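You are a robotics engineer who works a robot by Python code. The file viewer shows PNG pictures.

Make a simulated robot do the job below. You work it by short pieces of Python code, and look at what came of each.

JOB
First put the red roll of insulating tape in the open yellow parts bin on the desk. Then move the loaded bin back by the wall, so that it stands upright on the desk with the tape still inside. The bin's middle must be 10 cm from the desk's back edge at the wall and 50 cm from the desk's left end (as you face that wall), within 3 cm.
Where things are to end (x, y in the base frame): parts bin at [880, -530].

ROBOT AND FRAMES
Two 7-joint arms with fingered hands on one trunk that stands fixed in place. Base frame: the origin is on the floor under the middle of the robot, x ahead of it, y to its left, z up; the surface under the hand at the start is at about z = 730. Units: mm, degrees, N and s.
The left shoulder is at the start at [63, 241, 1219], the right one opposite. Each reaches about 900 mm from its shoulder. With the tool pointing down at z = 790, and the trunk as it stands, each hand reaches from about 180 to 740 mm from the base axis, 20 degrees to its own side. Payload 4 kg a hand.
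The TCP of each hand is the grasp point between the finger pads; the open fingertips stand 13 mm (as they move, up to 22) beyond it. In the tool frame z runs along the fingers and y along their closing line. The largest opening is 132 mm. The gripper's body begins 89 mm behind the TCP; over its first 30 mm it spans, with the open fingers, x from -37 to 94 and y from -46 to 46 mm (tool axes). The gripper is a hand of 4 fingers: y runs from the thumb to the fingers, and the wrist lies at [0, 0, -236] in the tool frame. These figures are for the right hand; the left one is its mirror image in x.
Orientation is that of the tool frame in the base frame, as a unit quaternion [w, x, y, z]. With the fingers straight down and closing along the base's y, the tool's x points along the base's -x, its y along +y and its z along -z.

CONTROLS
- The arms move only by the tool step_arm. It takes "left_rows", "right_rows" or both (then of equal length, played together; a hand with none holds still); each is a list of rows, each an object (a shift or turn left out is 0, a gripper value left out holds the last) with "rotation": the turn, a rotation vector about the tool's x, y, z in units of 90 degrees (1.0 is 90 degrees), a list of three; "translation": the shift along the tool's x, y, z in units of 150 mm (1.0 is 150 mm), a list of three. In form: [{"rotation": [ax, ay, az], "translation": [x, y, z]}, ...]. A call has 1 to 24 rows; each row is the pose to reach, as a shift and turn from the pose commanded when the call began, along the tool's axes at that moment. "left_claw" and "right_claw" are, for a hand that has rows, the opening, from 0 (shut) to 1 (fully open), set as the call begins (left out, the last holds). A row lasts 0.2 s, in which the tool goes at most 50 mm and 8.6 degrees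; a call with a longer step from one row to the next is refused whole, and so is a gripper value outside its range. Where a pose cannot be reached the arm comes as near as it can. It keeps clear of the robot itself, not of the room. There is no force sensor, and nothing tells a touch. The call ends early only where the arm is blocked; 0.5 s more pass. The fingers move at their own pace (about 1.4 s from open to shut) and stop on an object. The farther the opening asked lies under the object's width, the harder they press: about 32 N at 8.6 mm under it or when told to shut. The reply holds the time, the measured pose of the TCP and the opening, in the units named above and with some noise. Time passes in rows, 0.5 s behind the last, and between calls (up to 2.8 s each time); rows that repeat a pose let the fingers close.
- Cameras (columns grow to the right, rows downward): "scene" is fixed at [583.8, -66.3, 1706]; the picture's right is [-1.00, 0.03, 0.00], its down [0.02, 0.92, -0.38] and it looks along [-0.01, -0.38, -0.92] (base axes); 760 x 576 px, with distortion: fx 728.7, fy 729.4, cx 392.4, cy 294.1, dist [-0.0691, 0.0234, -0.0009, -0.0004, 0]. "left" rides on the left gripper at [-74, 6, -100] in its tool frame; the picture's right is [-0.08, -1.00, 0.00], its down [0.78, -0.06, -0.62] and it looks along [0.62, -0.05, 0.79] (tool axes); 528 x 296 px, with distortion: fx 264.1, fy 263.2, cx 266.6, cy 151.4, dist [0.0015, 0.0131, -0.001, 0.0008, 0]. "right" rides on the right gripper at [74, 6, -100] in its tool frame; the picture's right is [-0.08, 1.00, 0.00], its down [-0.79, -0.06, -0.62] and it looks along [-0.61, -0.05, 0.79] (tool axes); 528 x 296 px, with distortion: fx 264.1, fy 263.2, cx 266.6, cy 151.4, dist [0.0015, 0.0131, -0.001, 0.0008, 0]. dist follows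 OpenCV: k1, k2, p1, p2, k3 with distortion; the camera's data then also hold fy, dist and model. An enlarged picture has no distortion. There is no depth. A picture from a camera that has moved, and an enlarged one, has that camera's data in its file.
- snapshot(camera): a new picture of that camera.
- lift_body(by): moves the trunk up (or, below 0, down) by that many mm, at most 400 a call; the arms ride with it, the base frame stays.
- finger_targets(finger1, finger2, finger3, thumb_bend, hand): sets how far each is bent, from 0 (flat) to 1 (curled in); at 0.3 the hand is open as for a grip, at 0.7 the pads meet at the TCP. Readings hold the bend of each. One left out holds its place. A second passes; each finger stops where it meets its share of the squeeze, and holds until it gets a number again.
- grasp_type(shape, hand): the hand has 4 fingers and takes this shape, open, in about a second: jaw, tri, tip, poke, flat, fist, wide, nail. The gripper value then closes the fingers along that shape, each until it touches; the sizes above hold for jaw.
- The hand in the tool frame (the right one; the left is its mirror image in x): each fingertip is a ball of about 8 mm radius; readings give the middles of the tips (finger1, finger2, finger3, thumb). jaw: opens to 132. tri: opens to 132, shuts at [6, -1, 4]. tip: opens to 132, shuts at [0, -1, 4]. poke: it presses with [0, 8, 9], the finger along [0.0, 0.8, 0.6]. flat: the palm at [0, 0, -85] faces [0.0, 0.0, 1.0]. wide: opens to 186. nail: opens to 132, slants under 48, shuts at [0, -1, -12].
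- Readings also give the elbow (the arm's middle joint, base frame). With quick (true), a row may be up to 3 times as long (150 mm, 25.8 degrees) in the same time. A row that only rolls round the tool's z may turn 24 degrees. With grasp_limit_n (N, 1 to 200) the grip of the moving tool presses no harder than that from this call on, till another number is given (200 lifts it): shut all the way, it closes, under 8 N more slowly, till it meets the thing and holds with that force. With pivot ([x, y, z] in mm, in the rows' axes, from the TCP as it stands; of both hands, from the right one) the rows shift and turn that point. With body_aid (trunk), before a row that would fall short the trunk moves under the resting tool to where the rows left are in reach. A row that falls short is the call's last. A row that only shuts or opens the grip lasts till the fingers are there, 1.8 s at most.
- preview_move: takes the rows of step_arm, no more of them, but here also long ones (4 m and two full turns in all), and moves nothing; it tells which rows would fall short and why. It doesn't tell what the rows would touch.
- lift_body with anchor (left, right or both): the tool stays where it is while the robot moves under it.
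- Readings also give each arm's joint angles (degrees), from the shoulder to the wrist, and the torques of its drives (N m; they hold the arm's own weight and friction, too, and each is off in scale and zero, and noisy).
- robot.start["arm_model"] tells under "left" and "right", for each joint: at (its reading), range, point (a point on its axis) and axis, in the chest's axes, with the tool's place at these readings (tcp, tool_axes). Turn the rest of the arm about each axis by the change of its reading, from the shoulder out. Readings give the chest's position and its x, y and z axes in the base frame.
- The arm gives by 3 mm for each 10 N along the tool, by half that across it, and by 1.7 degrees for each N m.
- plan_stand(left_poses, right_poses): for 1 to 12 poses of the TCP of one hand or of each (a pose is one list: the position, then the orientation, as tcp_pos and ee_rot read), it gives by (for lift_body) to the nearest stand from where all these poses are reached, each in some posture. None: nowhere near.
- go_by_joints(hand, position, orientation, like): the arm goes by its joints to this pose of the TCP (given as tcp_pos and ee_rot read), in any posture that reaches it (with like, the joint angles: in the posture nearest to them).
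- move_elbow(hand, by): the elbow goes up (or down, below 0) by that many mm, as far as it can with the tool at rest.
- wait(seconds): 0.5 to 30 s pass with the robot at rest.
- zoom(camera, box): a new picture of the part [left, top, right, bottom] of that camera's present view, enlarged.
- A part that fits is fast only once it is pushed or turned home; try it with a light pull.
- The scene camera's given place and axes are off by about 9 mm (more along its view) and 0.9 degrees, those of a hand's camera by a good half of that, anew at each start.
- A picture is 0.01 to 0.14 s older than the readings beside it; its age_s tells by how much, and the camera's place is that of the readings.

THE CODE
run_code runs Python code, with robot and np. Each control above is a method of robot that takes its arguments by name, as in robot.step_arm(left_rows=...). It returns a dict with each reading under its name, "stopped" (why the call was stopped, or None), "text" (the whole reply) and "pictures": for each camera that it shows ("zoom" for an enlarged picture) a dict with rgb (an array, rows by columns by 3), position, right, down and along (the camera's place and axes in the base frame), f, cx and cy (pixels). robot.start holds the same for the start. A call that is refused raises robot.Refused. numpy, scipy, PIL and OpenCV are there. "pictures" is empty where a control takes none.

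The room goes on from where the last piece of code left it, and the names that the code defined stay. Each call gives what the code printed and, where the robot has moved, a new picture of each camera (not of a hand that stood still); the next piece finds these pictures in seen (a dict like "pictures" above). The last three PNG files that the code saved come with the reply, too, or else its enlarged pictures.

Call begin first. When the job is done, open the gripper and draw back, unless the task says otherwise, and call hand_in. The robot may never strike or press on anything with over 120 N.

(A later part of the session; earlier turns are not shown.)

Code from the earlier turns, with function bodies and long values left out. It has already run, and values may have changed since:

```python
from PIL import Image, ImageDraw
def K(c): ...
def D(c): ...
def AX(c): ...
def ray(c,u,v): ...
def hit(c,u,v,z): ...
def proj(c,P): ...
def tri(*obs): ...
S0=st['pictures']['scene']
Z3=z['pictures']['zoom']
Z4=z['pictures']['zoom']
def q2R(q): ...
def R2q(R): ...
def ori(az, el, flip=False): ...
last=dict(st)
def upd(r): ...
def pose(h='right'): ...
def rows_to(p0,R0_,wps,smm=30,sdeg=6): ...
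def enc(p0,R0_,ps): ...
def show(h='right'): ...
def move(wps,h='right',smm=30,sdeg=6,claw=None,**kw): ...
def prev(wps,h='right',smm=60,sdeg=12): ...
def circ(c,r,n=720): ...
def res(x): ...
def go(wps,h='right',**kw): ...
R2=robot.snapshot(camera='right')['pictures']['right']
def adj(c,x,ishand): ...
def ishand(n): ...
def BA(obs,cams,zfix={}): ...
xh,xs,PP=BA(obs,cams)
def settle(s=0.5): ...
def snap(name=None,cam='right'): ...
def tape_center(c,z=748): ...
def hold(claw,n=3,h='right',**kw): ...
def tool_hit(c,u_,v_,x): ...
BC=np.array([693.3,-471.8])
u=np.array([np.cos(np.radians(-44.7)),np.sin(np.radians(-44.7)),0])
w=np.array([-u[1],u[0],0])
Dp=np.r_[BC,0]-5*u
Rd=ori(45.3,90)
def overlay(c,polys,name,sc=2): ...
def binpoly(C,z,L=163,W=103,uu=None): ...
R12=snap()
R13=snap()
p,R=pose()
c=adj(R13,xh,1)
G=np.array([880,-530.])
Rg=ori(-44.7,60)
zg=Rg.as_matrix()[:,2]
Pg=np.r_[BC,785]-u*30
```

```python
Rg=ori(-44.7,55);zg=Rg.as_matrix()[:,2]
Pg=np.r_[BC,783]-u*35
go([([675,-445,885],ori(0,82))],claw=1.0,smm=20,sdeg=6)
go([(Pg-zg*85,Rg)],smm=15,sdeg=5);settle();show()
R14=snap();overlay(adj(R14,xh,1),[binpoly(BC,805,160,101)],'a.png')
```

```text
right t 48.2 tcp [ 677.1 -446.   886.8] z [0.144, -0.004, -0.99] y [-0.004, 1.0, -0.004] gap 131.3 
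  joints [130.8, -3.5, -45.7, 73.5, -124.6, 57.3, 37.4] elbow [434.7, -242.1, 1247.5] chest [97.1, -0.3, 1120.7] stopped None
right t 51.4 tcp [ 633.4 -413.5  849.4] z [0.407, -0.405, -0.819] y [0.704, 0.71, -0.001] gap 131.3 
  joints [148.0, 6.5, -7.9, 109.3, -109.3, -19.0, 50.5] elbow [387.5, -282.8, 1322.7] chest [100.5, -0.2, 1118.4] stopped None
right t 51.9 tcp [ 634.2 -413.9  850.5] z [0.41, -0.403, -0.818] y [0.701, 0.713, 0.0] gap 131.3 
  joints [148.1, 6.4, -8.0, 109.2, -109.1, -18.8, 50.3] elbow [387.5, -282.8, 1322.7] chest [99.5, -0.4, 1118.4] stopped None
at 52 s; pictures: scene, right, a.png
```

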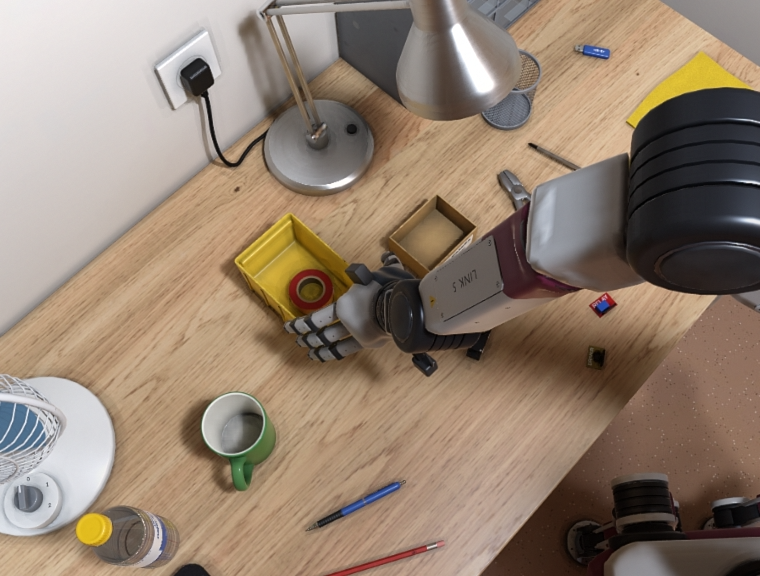

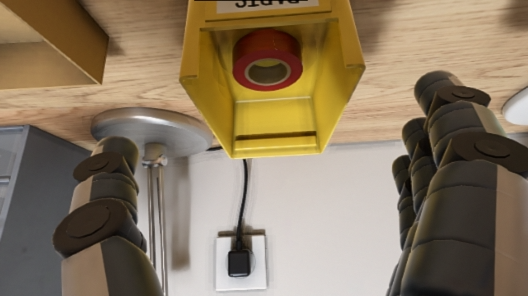

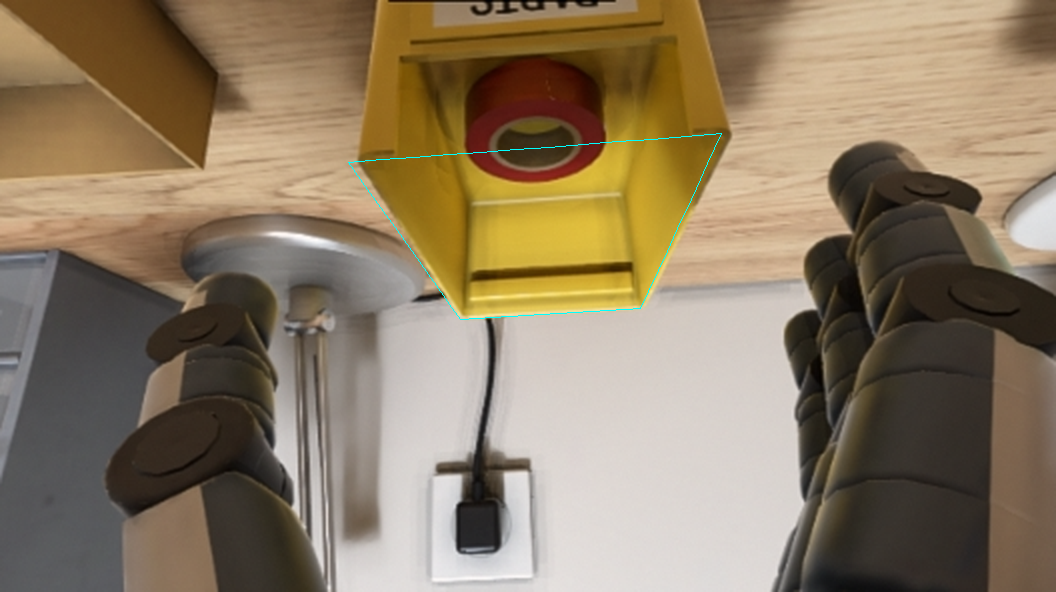

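```python
Z3c=adj(Z3,xs,0);Z4c=adj(Z4,xs,0)
WP=np.array([hit(Z3c,*uv,730) for uv in [(2,453),(200,293),(400,131)]]+[hit(Z4c,253,155,730)])[:,:2]
m=WP.mean(0);d=np.linalg.svd(WP-m)[2][0];d*=np.sign(d[0]);nw=np.array([-d[1],d[0]])
print(WP,np.degrees(np.arctan2(d[1],d[0])),(WP-m)@nw,'goal from wall',(G-m)@nw)
c2=adj(R2,xh,1)
for uv in [(700,571),(480,582)]:
    X=hit(c2,uv[0]/2,uv[1]/2,730)[:2];print('left end',X,(X-G)@d)
Pg2=Pg+w*1.5
go([(Pg2-zg*35,Rg)],smm=10);settle();snap('a.png')
go([(Pg2,Rg)],smm=8);settle();show()
R15=snap();overlay(adj(R15,xh,1),[binpoly(BC,805,160,101)],'b.png')
```

```text
[[1133.4 -416.4]
 [1002.3 -546.4]
 [ 855.9 -691.9]
 [ 652.  -896. ]] 44.891934448666625 [-0.3  0.2  0.4 -0.3] goal from wall 98.07160640136547
left end [813.5 247.1] 501.3475781635567
left end [1019.9   52. ] 509.8534309059819
right t 53.3 tcp [ 652.5 -431.5  810.5] z [0.407, -0.404, -0.819] y [0.703, 0.711, -0.002] gap 131.3 
  joints [140.6, 9.5, -7.3, 102.0, -112.3, -19.2, 51.4] elbow [408.7, -302.8, 1286.1] chest [99.2, -0.3, 1118.5] stopped None
right t 55.5 tcp [ 670.  -447.7  784.5] z [0.4, -0.408, -0.82] y [0.711, 0.703, -0.004] gap 131.3 
  joints [135.0, 10.3, -8.0, 95.3, -110.3, -17.4, 49.7] elbow [424.3, -308.6, 1252.9] chest [99.3, -0.4, 1118.5] stopped None
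right t 56.0 tcp [ 670.1 -447.7  784.6] z [0.402, -0.409, -0.819] y [0.71, 0.704, -0.003] gap 130.8 
  joints [135.0, 10.3, -8.0, 95.3, -110.4, -17.5, 49.7] elbow [424.3, -308.6, 1252.9] chest [99.3, -0.4, 1118.5] stopped None
at 56 s; pictures: scene, right, a.png, b.png
```

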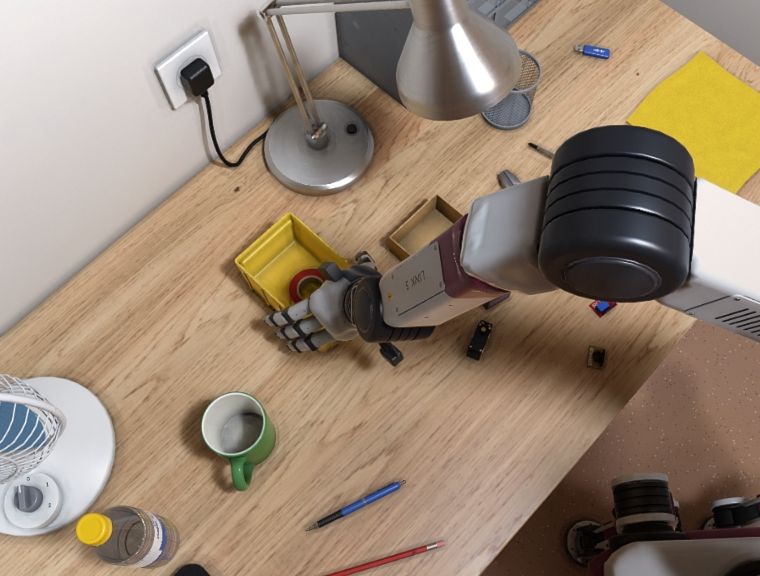

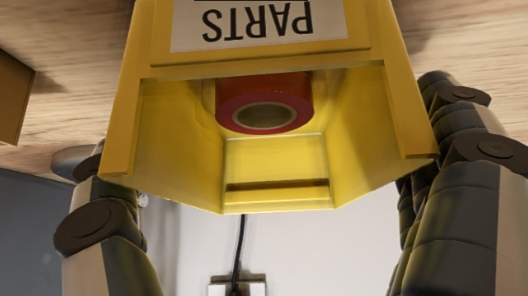

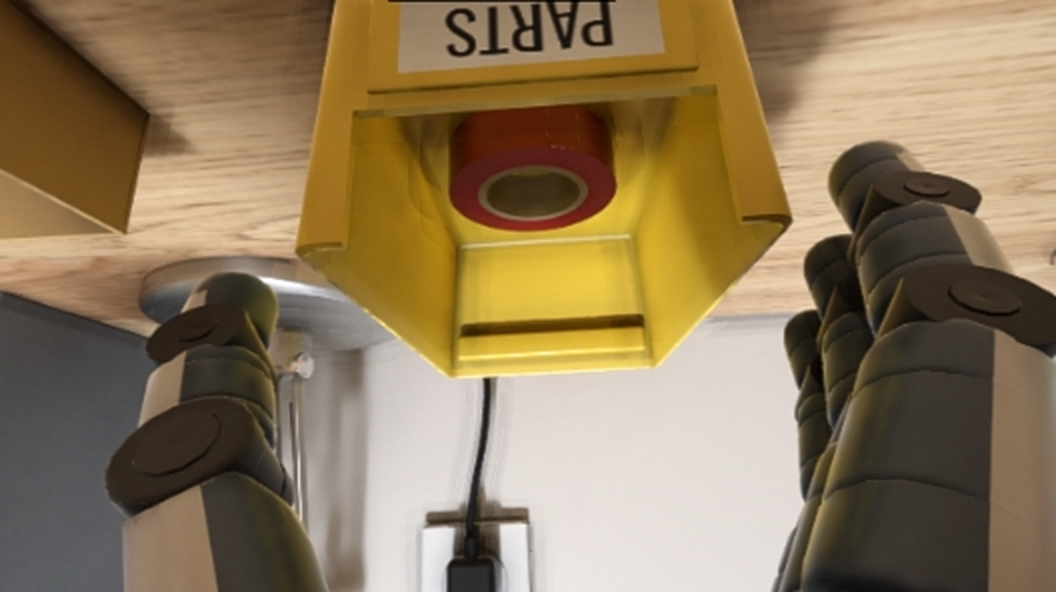

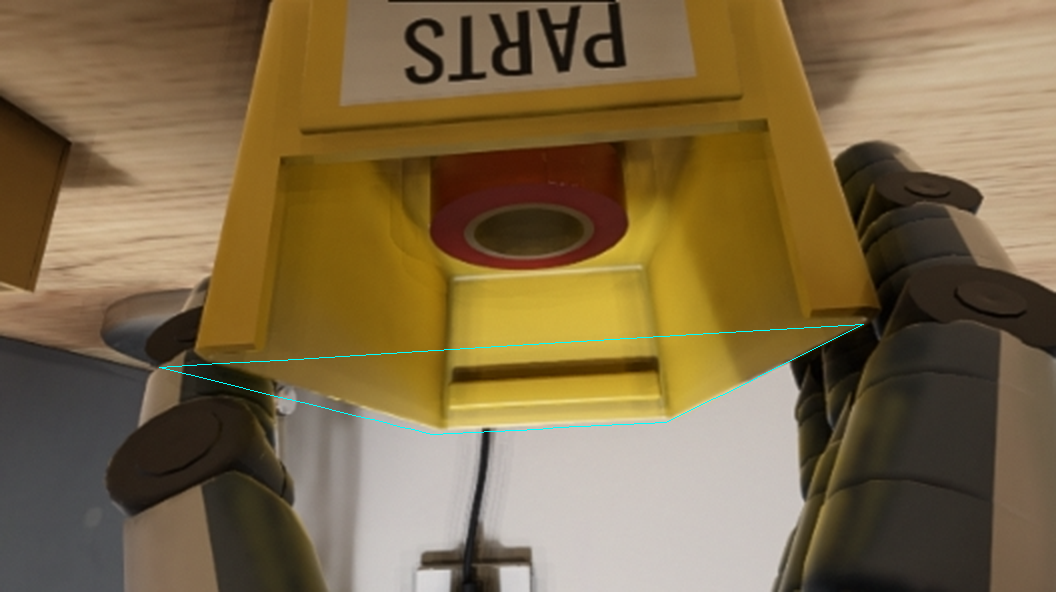

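```python
p,R=pose()
move([(p+w*2-[0,0,1],R)],smm=3)
hold(0,n=5,grasp_limit_n=20)
settle();show()
Pgrasp,Rgrasp=pose()
R16=snap('a.png')
Z6=robot.zoom(camera='scene',box=[210,190,400,370])['pictures']['zoom'];Image.fromarray(Z6['rgb']).save('b.png')
```

```text
right t 56.8 tcp [ 671.8 -446.4  783.5] z [0.402, -0.409, -0.819] y [0.71, 0.704, -0.003] gap 131.6 
  joints [134.8, 9.9, -8.1, 95.0, -109.8, -17.3, 49.4] elbow [424.6, -306.0, 1253.0] chest [99.2, -0.4, 1118.5] stopped None
right t 60.1 tcp [ 671.5 -446.4  783.5] z [0.405, -0.406, -0.819] y [0.708, 0.706, 0.001] gap 99.2 
  joints [134.9, 10.2, -7.8, 95.2, -110.4, -17.6, 49.8] elbow [426.8, -307.4, 1257.1] chest [99.4, -0.4, 1118.5] stopped None
[[22.9, 57.1, 4.6], [0.4, 56.6, 6.2], [-22.8, 57.9, 6.1], [-0.4, -57.9, 3.5]] [0.41, 0.4, 0.4, 0.4]
right t 60.6 tcp [ 671.4 -446.4  783.4] z [0.405, -0.406, -0.819] y [0.708, 0.706, 0.001] gap 99.2 
  joints [134.9, 10.3, -7.8, 95.2, -110.5, -17.6, 49.9] elbow [426.8, -307.4, 1257.1] chest [99.3, -0.4, 1118.5] stopped None
at 61 s; pictures: scene, right, a.png, b.png
```

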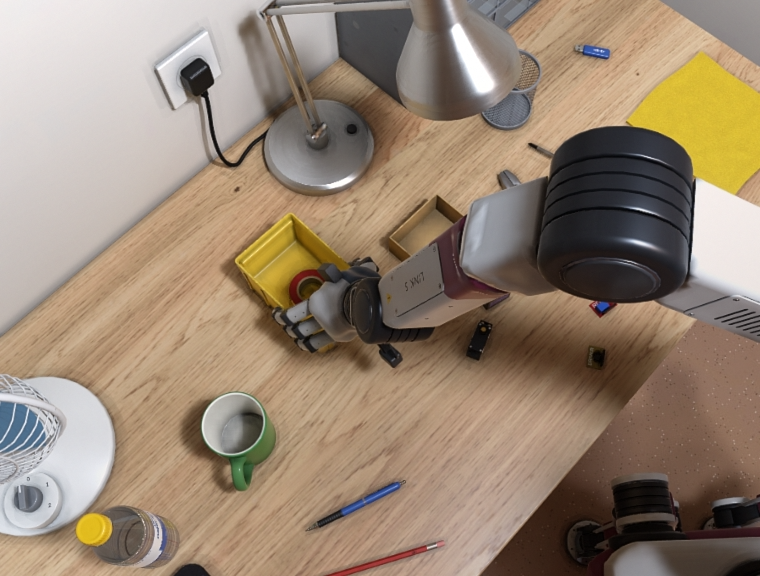

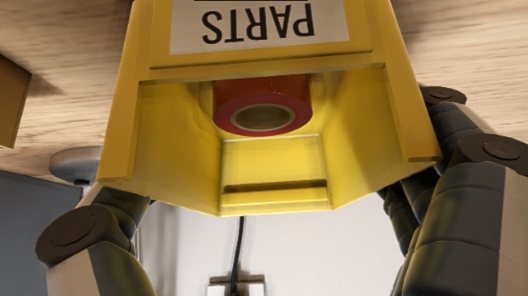

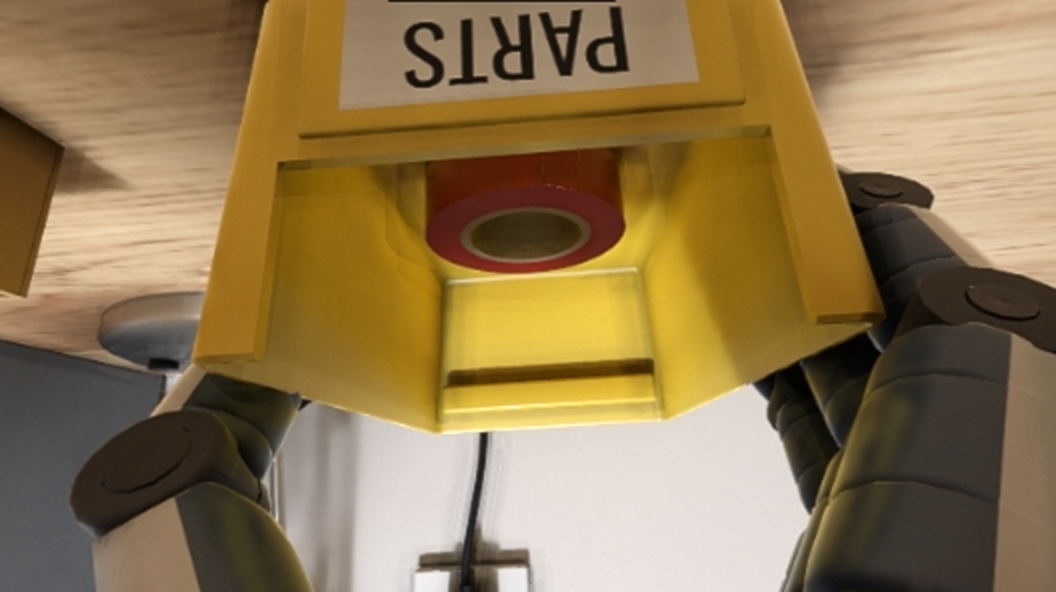

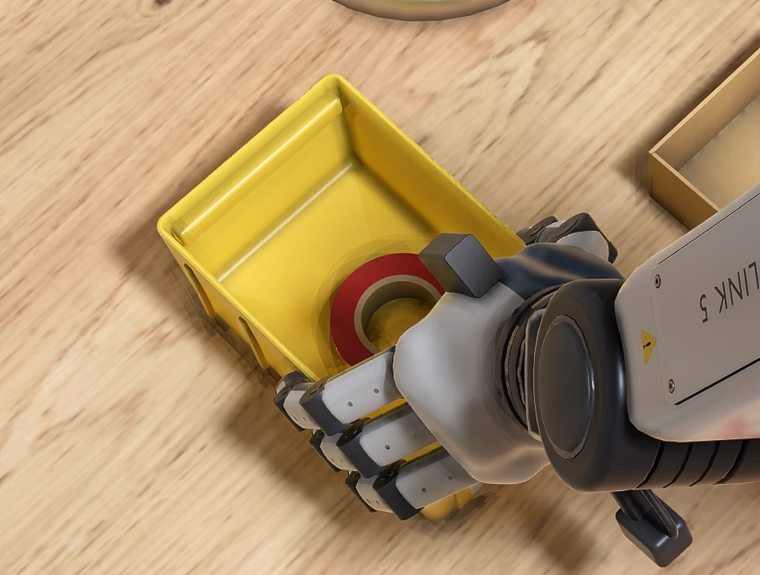

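```python
go([(Pgrasp+[0,0,25],Rgrasp)],smm=5);settle(1.0);show();print(last['right_fingertips'])
R17=snap('a.png')
```

```text
right t 62.2 tcp [ 671.5 -444.6  809.2] z [0.4, -0.408, -0.82] y [0.711, 0.703, -0.004] gap 99.2 
  joints [138.2, 7.8, -10.4, 96.7, -103.6, -14.8, 44.4] elbow [419.8, -291.9, 1274.0] chest [99.5, -0.5, 1118.4] stopped None
right t 63.2 tcp [ 671.4 -444.5  809.2] z [0.4, -0.408, -0.82] y [0.711, 0.703, -0.004] gap 99.2 
  joints [138.2, 7.8, -10.4, 96.7, -103.6, -14.8, 44.4] elbow [419.8, -291.9, 1274.0] chest [99.4, -0.5, 1118.5] stopped None
[[22.9, 57.1, 4.6], [0.4, 56.6, 6.2], [-22.8, 57.9, 6.1], [-0.4, -57.9, 3.5]]
at 63 s; pictures: scene, right, a.png
```

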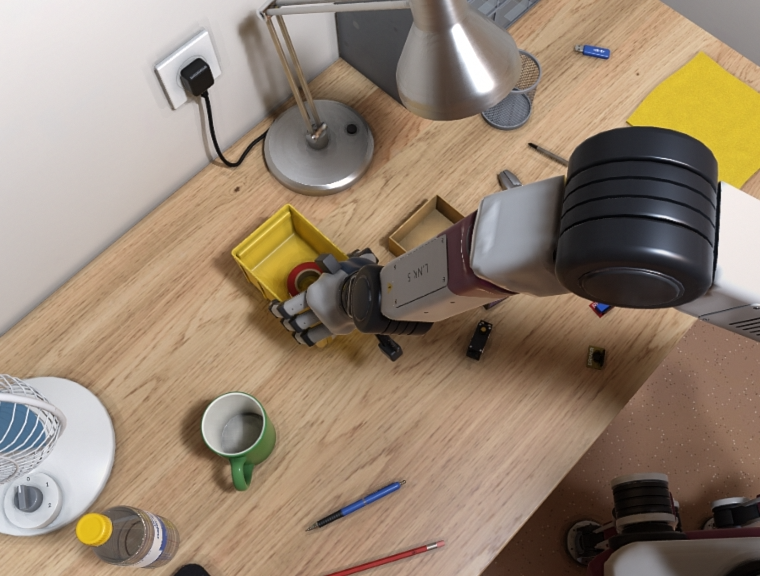

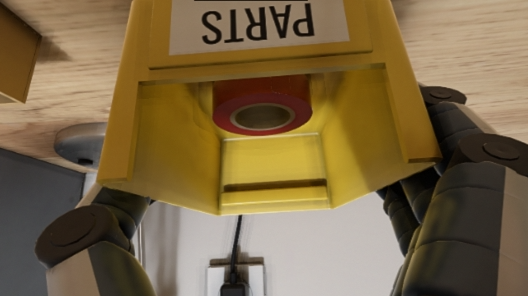

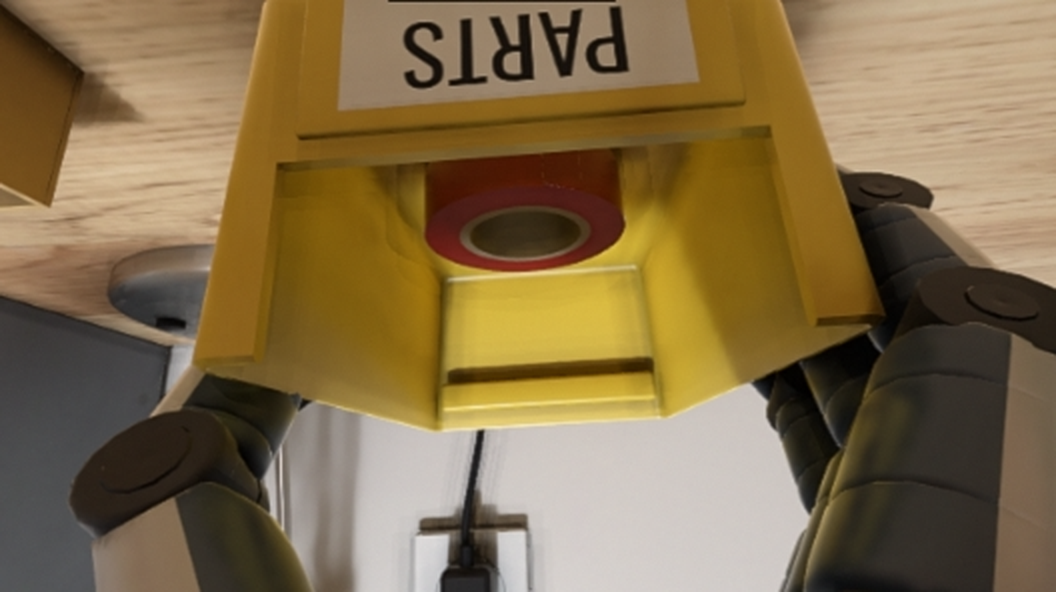

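```python
BCa=np.r_[BC,0]+2*w
Pgoal=Pgrasp+np.r_[G,0]-BCa-2*u;print(Pgoal)
mid=Pgrasp+(Pgoal-Pgrasp)*0.55+[0,0,30]
go([(mid,Rgrasp)],smm=12);settle()
r=upd(robot.lift_body(by=-50,anchor='right'));show();show('left');print(last['trunk travel left (down, up)'])
prev([(Pgoal+[0,0,25],Rgrasp),(Pgoal,Rgrasp)]);
```

```text
[ 855.3 -504.6  783.4]
right t 65.4 tcp [ 773.5 -480.   812.1] z [0.407, -0.404, -0.819] y [0.706, 0.709, 0.002] gap 99.1 
  joints [126.8, 19.9, 5.4, 65.8, -69.2, -27.9, -6.6] elbow [429.7, -352.6, 1207.2] chest [99.2, -0.4, 1118.5] stopped None
right t 67.5 tcp [ 773.7 -479.5  812.3] z [0.411, -0.404, -0.817] y [0.704, 0.71, 0.002] gap 99.1 
  joints [146.6, 19.8, 0.5, 79.4, -73.1, -26.3, -1.3] elbow [440.9, -354.7, 1217.8] chest [132.8, 0.1, 1072.3] stopped None
left t 67.5 tcp [449.6 199.8 925.1] z [0.0, 0.0, -1.0] y [-0.004, 1.0, 0.0] gap 131.8 
  joints [161.5, 49.2, 56.1, 133.9, 115.5, 74.4, -17.9] elbow [326.7, 483.6, 1234.3] chest [132.8, 0.1, 1072.3] stopped None
[-82.0, 269.0]
3 every row is in reach
right fingertips at the last pose, as now bent (base frame): [[883.0, -454.0, 766.0], [898.0, -468.0, 778.0], [911.0, -481.0, 791.0], [815.0, -548.0, 780.0]]
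at 67 s; pictures: scene, right, left
```

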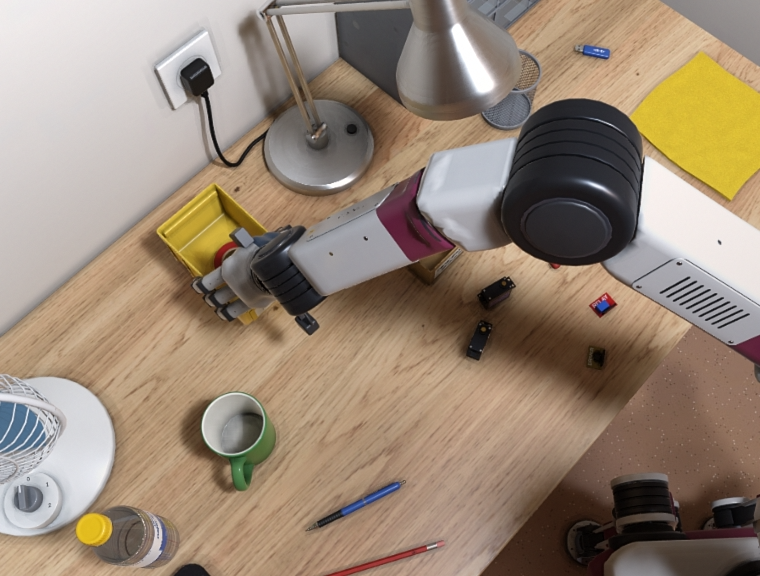

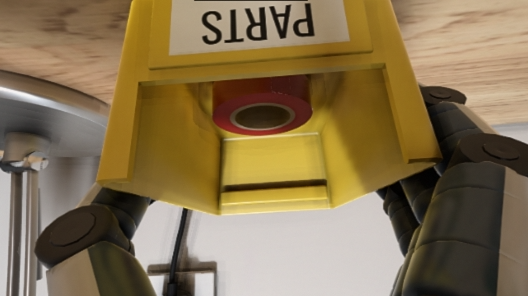

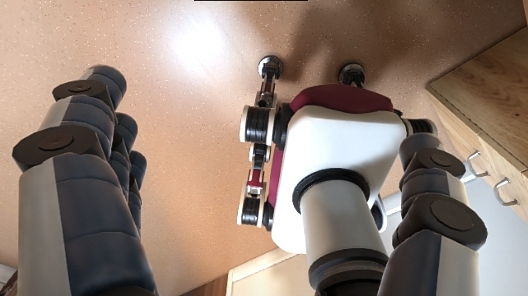

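```python
r=upd(robot.lift_body(by=-20,anchor='right'));show()
go([(Pgoal-u*20-w*20+[0,0,22],Rgrasp)],smm=10);settle();show()
if last['right_elbow'][1]>-410:
    go([(Pgoal-u*3+[0,0,15],Rgrasp)],smm=7);settle();show()
Z7=robot.zoom(camera='scene',box=[90,150,290,350])['pictures']['zoom']
dz=pose()[0][2]-Pgrasp[2]
overlay(adj(Z7,xs,0),[binpoly(G,805+dz,160,101)],'a.png',sc=1)
```

```text
right t 68.6 tcp [ 773.8 -479.7  813.7] z [0.411, -0.404, -0.817] y [0.704, 0.71, 0.002] gap 99.1 
  joints [157.0, 20.0, -1.2, 85.2, -74.1, -26.4, -0.4] elbow [442.1, -360.8, 1217.2] chest [152.4, 0.5, 1048.6] stopped None
right t 70.3 tcp [ 826.9 -505.7  804.6] z [0.405, -0.403, -0.821] y [0.706, 0.708, 0.001] gap 99.1 
  joints [147.0, 24.6, 7.8, 66.2, -65.8, -33.6, -17.0] elbow [458.6, -378.1, 1161.7] chest [152.8, 0.6, 1048.4] stopped None
right t 70.8 tcp [ 825.1 -506.6  804.1] z [0.4, -0.405, -0.822] y [0.711, 0.703, -0.0] gap 99.1 
  joints [146.7, 24.5, 7.9, 65.8, -65.6, -33.9, -16.8] elbow [460.1, -380.6, 1160.5] chest [152.9, 0.5, 1048.3] stopped None
right t 72.3 tcp [ 853.8 -502.   799.2] z [0.408, -0.406, -0.818] y [0.706, 0.708, 0.0] gap 99.1 
  joints [141.0, 23.4, 11.9, 56.2, -62.4, -36.8, -22.2] elbow [472.3, -371.0, 1134.8] chest [152.7, 0.5, 1048.4] stopped None
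right t 72.8 tcp [ 853.7 -502.1  798.7] z [0.41, -0.406, -0.817] y [0.706, 0.709, 0.001] gap 99.1 
  joints [141.0, 23.4, 11.8, 56.3, -62.4, -36.7, -22.1] elbow [475.4, -373.6, 1134.0] chest [152.8, 0.5, 1048.4] stopped None
at 73 s; pictures: scene, right, left, a.png
```

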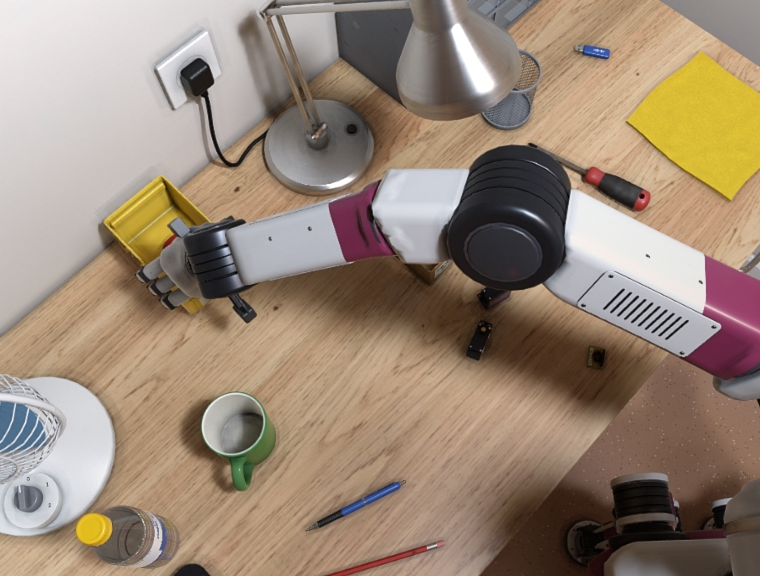

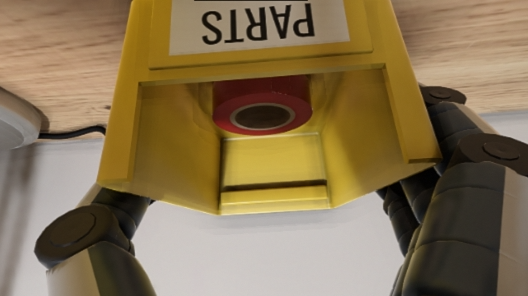

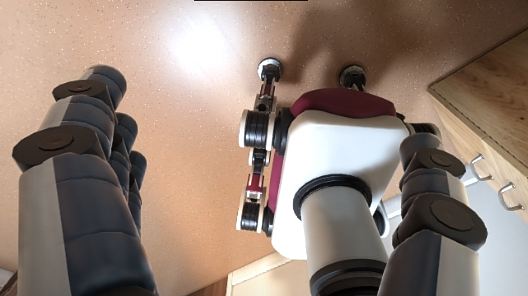

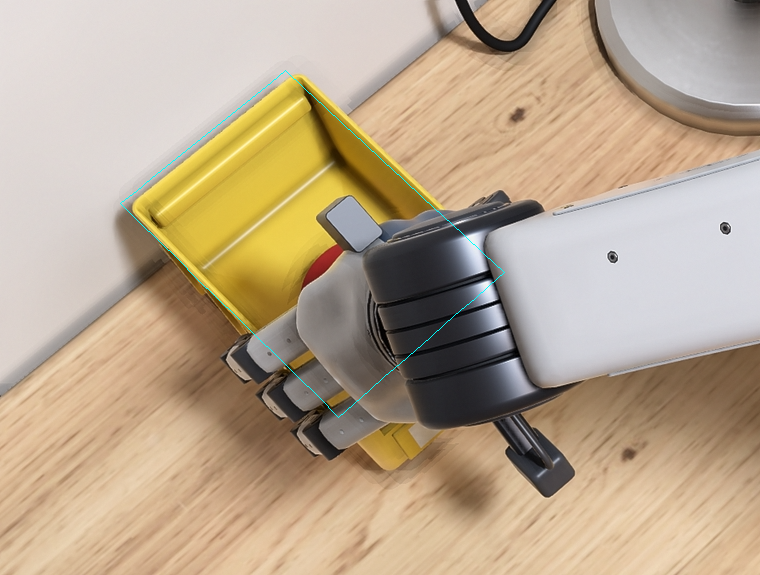

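```python
print(last['right_joint torques'])
go([(Pgoal+[0,0,5],Rgrasp)],smm=4);settle();show();print(last['right_joint torques'])
p,R=pose()
move([([p[0],p[1],Pgrasp[2]-1.0],R)],smm=2);settle();show();print(last['right_joint torques'])
R18=snap('a.png')
```

```text
[20.71, -4.36, 1.06, -6.48, -0.56, 0.36, 0.01]
right t 73.9 tcp [ 855.9 -504.5  788.5] z [0.403, -0.406, -0.82] y [0.712, 0.703, 0.001] gap 99.1 
  joints [138.8, 23.4, 12.5, 53.9, -61.6, -36.9, -23.0] elbow [477.3, -372.2, 1123.8] chest [152.9, 0.5, 1048.3] stopped None
right t 74.4 tcp [ 855.8 -504.6  788.5] z [0.403, -0.406, -0.82] y [0.712, 0.703, 0.001] gap 99.1 
  joints [138.9, 23.4, 12.5, 53.9, -61.6, -36.9, -23.0] elbow [477.3, -372.2, 1123.8] chest [152.8, 0.5, 1048.3] stopped None
[20.91, -3.48, 0.98, -6.4, -0.54, 0.38, 0.01]
right t 75.5 tcp [ 855.8 -503.9  783.6] z [0.407, -0.407, -0.818] y [0.71, 0.704, 0.002] gap 99.3 
  joints [138.4, 23.1, 12.1, 54.0, -61.8, -36.2, -22.2] elbow [477.3, -372.1, 1119.3] chest [152.4, 0.6, 1048.5] stopped None
right t 76.0 tcp [ 855.7 -503.7  783.4] z [0.408, -0.404, -0.819] y [0.71, 0.704, 0.006] gap 99.2 
  joints [138.4, 23.1, 12.1, 54.0, -61.8, -36.1, -22.1] elbow [477.3, -372.1, 1119.3] chest [152.4, 0.6, 1048.5] stopped None
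[18.43, -3.61, 1.16, -4.05, -0.14, 0.22, -0.08]
at 76 s; pictures: scene, right, a.png
```

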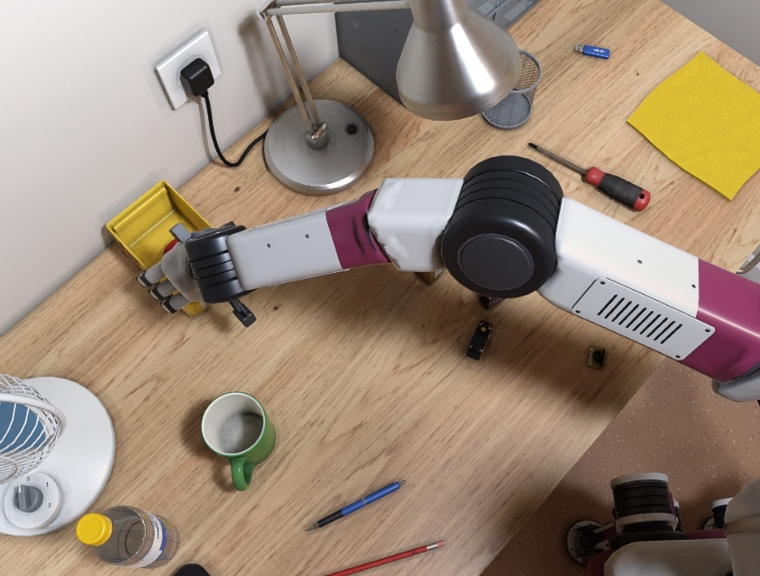

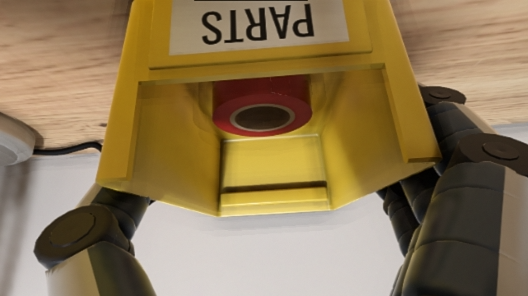

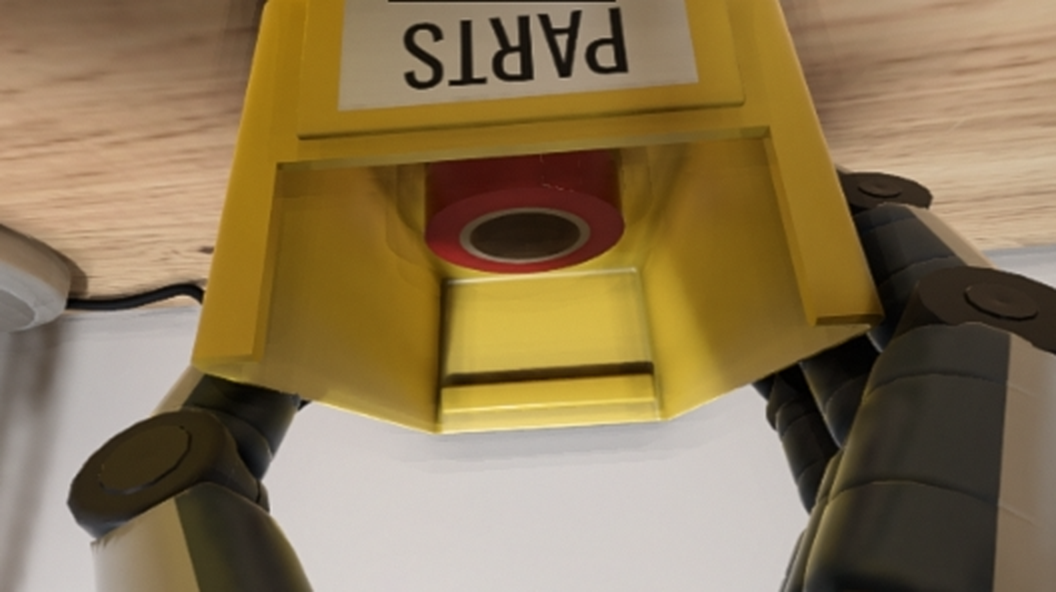

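```python
hold(1.0,n=5)
p,R=pose();zt=R.as_matrix()[:,2]
go([(p-zt*45,R)],smm=8);settle()
if last['right_elbow'][1]>-410:
    go([(p-zt*100,R)],smm=12);settle()
show()
R19=snap('a.png')
```

```text
right t 78.2 tcp [ 855.4 -502.7  782.6] z [0.404, -0.408, -0.818] y [0.711, 0.704, -0.0] gap 131.9 
  joints [138.3, 23.0, 12.1, 53.9, -61.8, -36.2, -22.2] elbow [479.4, -369.3, 1122.0] chest [152.7, 0.6, 1048.4] stopped None
[[23.5, 74.0, 4.4], [-0.6, 73.4, 6.3], [-22.8, 74.0, 4.5], [-0.3, -76.4, 4.4]] [0.3, 0.3, 0.3, 0.3]
right t 80.1 tcp [ 838.6 -484.2  817.3] z [0.404, -0.408, -0.818] y [0.711, 0.704, -0.0] gap 131.9 
  joints [146.9, 21.8, 8.5, 64.2, -63.2, -36.0, -17.4] elbow [466.1, -365.0, 1166.7] chest [152.7, 0.6, 1048.4] stopped None
right t 82.0 tcp [ 812.9 -462.3  866.2] z [0.404, -0.408, -0.818] y [0.711, 0.704, -0.0] gap 131.9 
  joints [155.7, 21.1, 7.9, 74.0, -66.1, -38.2, -12.9] elbow [441.6, -359.9, 1213.9] chest [151.5, -0.3, 1049.2] stopped None
right t 82.5 tcp [ 812.8 -462.1  866.7] z [0.404, -0.408, -0.818] y [0.711, 0.704, -0.0] gap 131.9 
  joints [155.7, 21.2, 7.9, 74.0, -66.0, -38.3, -13.0] elbow [441.1, -359.1, 1213.9] chest [151.5, -0.2, 1049.3] stopped None
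at 83 s; pictures: scene, right, a.png
```

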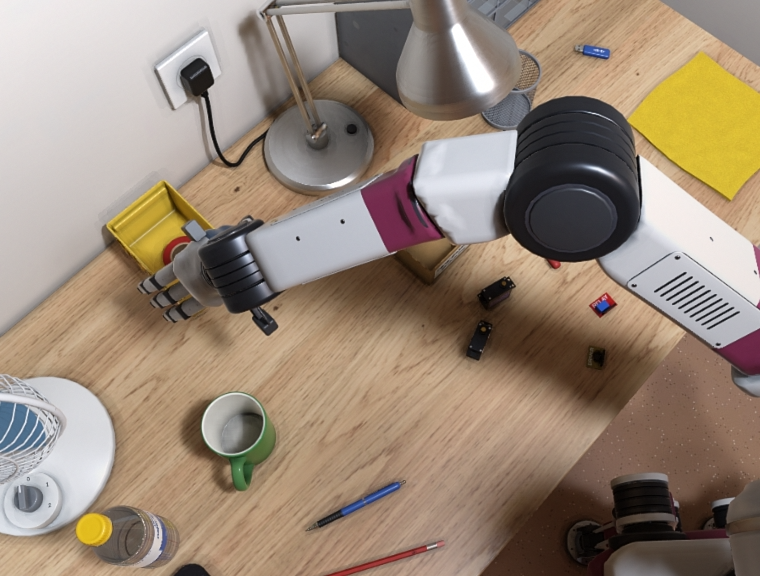

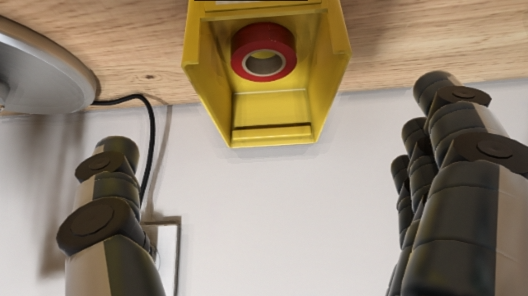

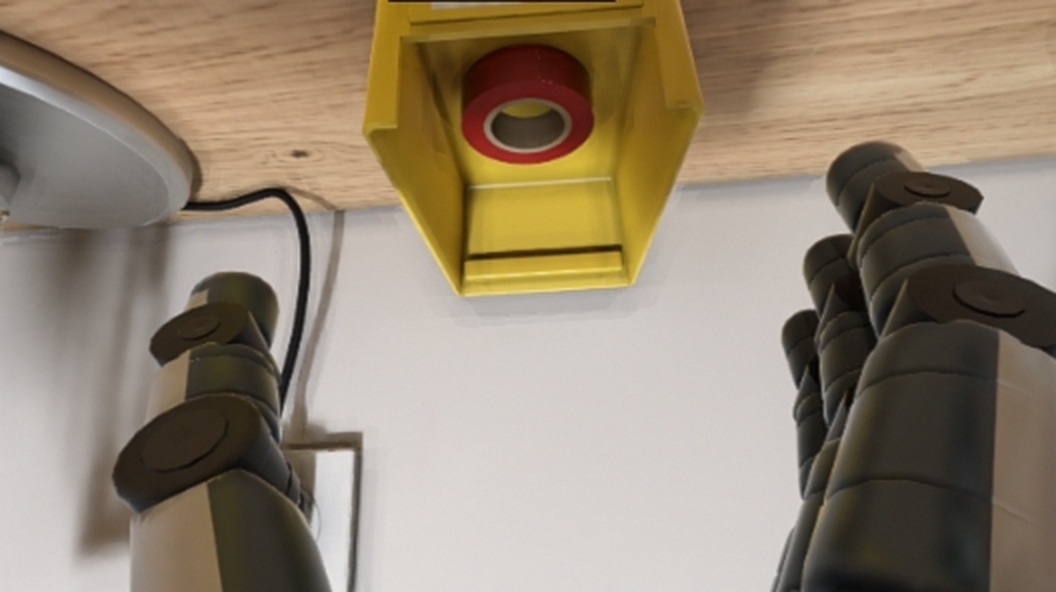

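```python
r=upd(robot.lift_body(by=60,anchor='right'));show()
p,R=pose()
go([([690,-410,880],R)],smm=15);settle()
r=upd(robot.lift_body(by=110,anchor='right'));show()
go([([590,-360,900],R)],smm=15);settle();show();show('left')
Z8=robot.zoom(camera='scene',box=[90,150,290,350])['pictures']['zoom']
overlay(adj(Z8,xs,0),[binpoly(G,805,160,101)],'a.png',sc=1)
SF=robot.snapshot(camera='scene')['pictures']['scene']
Image.fromarray(((SF['rgb'].astype(int)+S0['rgb'])//2).astype(np.uint8)).save('b.png')
```

```text
right t 84.2 tcp [ 812.4 -462.2  866.7] z [0.404, -0.408, -0.818] y [0.711, 0.704, -0.0] gap 131.9 
  joints [130.3, 19.4, 12.0, 57.5, -62.5, -38.4, -17.7] elbow [434.8, -349.1, 1204.5] chest [106.3, -0.5, 1108.2] stopped None
right t 86.6 tcp [ 690.7 -409.7  879.6] z [0.404, -0.408, -0.818] y [0.711, 0.704, -0.0] gap 131.9 
  joints [150.2, 7.5, -4.9, 98.3, -77.3, -21.9, 16.7] elbow [391.9, -288.5, 1315.3] chest [104.0, 0.1, 1109.6] stopped None
right t 89.4 tcp [ 691.  -409.3  879.3] z [0.401, -0.41, -0.819] y [0.712, 0.702, -0.002] gap 131.9 
  joints [114.7, 8.2, -1.4, 76.5, -76.4, -22.5, 16.2] elbow [389.8, -291.2, 1315.6] chest [44.2, 0.3, 1218.2] stopped None
right t 91.4 tcp [ 591.8 -357.9  902. ] z [0.407, -0.407, -0.818] y [0.709, 0.705, 0.002] gap 131.9 
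  joints [127.4, -2.8, -5.9, 105.5, -109.8, -19.0, 62.4] elbow [367.2, -231.0, 1386.1] chest [44.0, -1.0, 1216.8] stopped None
right t 91.9 tcp [ 591.9 -358.4  901.9] z [0.404, -0.408, -0.818] y [0.711, 0.704, -0.0] gap 131.9 
  joints [127.4, -2.8, -6.0, 105.4, -109.6, -18.9, 62.3] elbow [364.4, -228.1, 1383.0] chest [44.1, -1.1, 1216.8] stopped None
left t 91.9 tcp [ 448.2  198.9 1074.8] z [0.004, 0.0, -1.0] y [-0.002, 1.0, -0.0] gap 131.8 
  joints [139.9, 40.2, 49.1, 116.8, 118.6, 70.4, -31.0] elbow [268.0, 445.3, 1401.3] chest [44.1, -1.1, 1216.8] stopped None
at 92 s; pictures: scene, right, left, a.png, b.png
```

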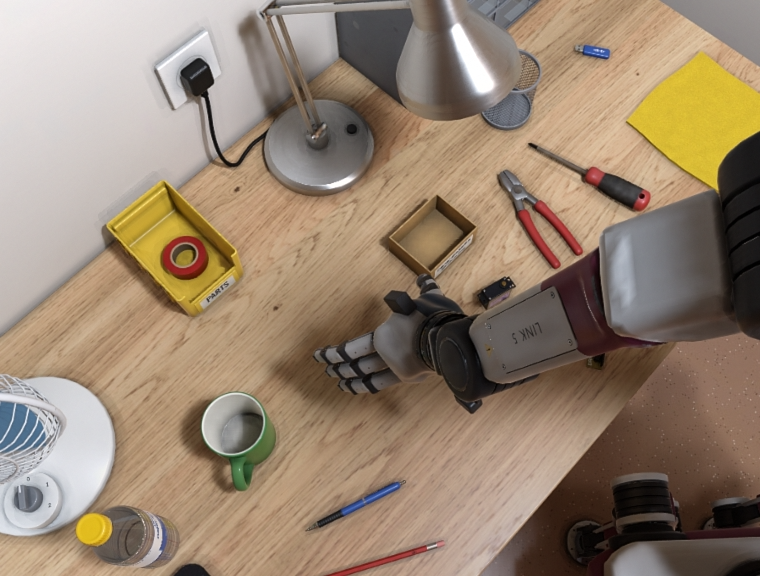

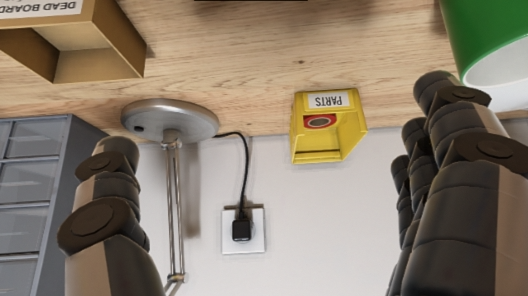

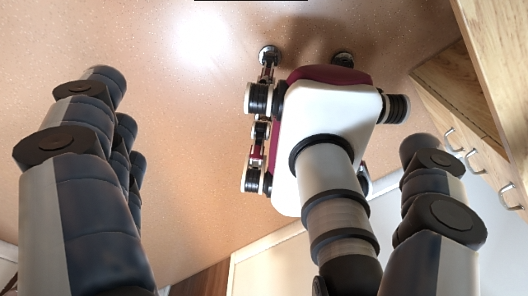

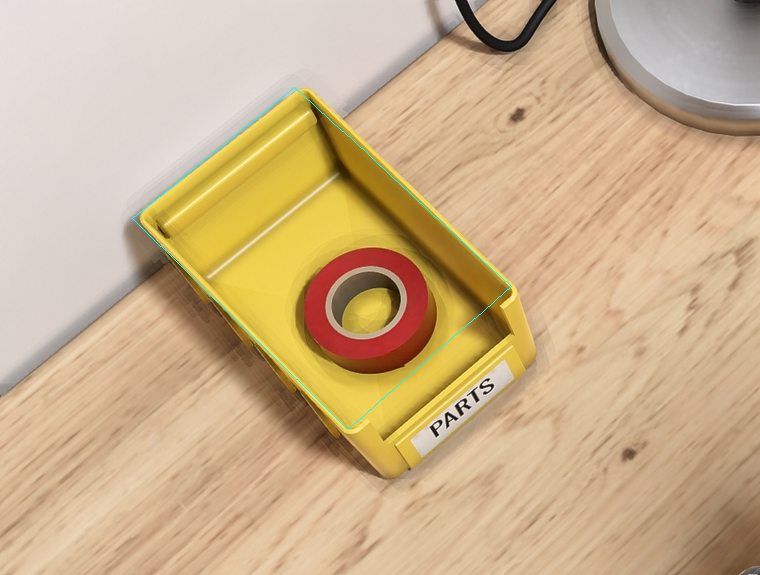

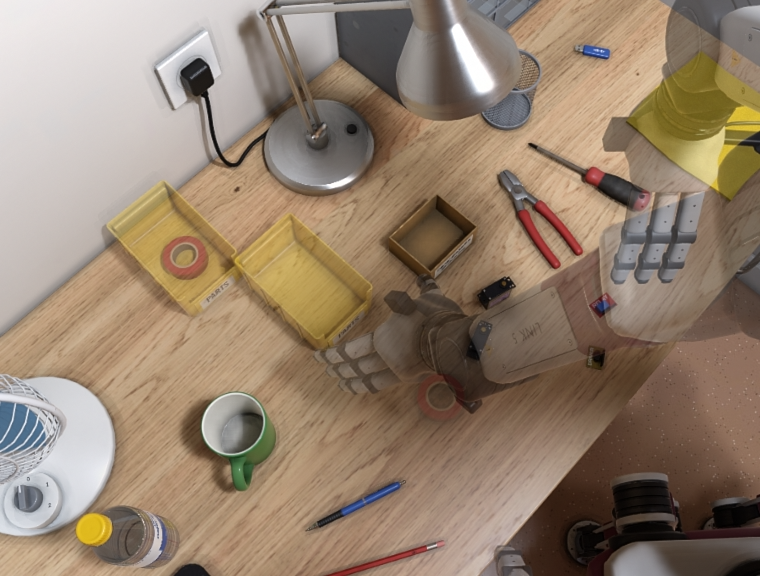

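```python
c=adj(Z8,xs,0)
C=np.mean([hit(c,*uv,805)[:2] for uv in [(303,87),(139,217),(347,432),(518,293)]],0)
print('middle',C,'off goal',np.linalg.norm(C-G),'from wall',(C-m)@nw,'from left end',[(np.array(X)-C)@np.array([nw[1],-nw[0]]) for X in [(813.5,247.1),(1019.9,52.)]])
```

```text
middle [ 877.5 -529. ] off goal 2.6947157019384527 from wall 100.54363890615599 from left end [np.float64(502.4167343726704), np.float64(510.9424965303029)]
at 92 s; pictures: none, as the robot has not moved
```

Request:
hand_in()

```text
Handed in.
```

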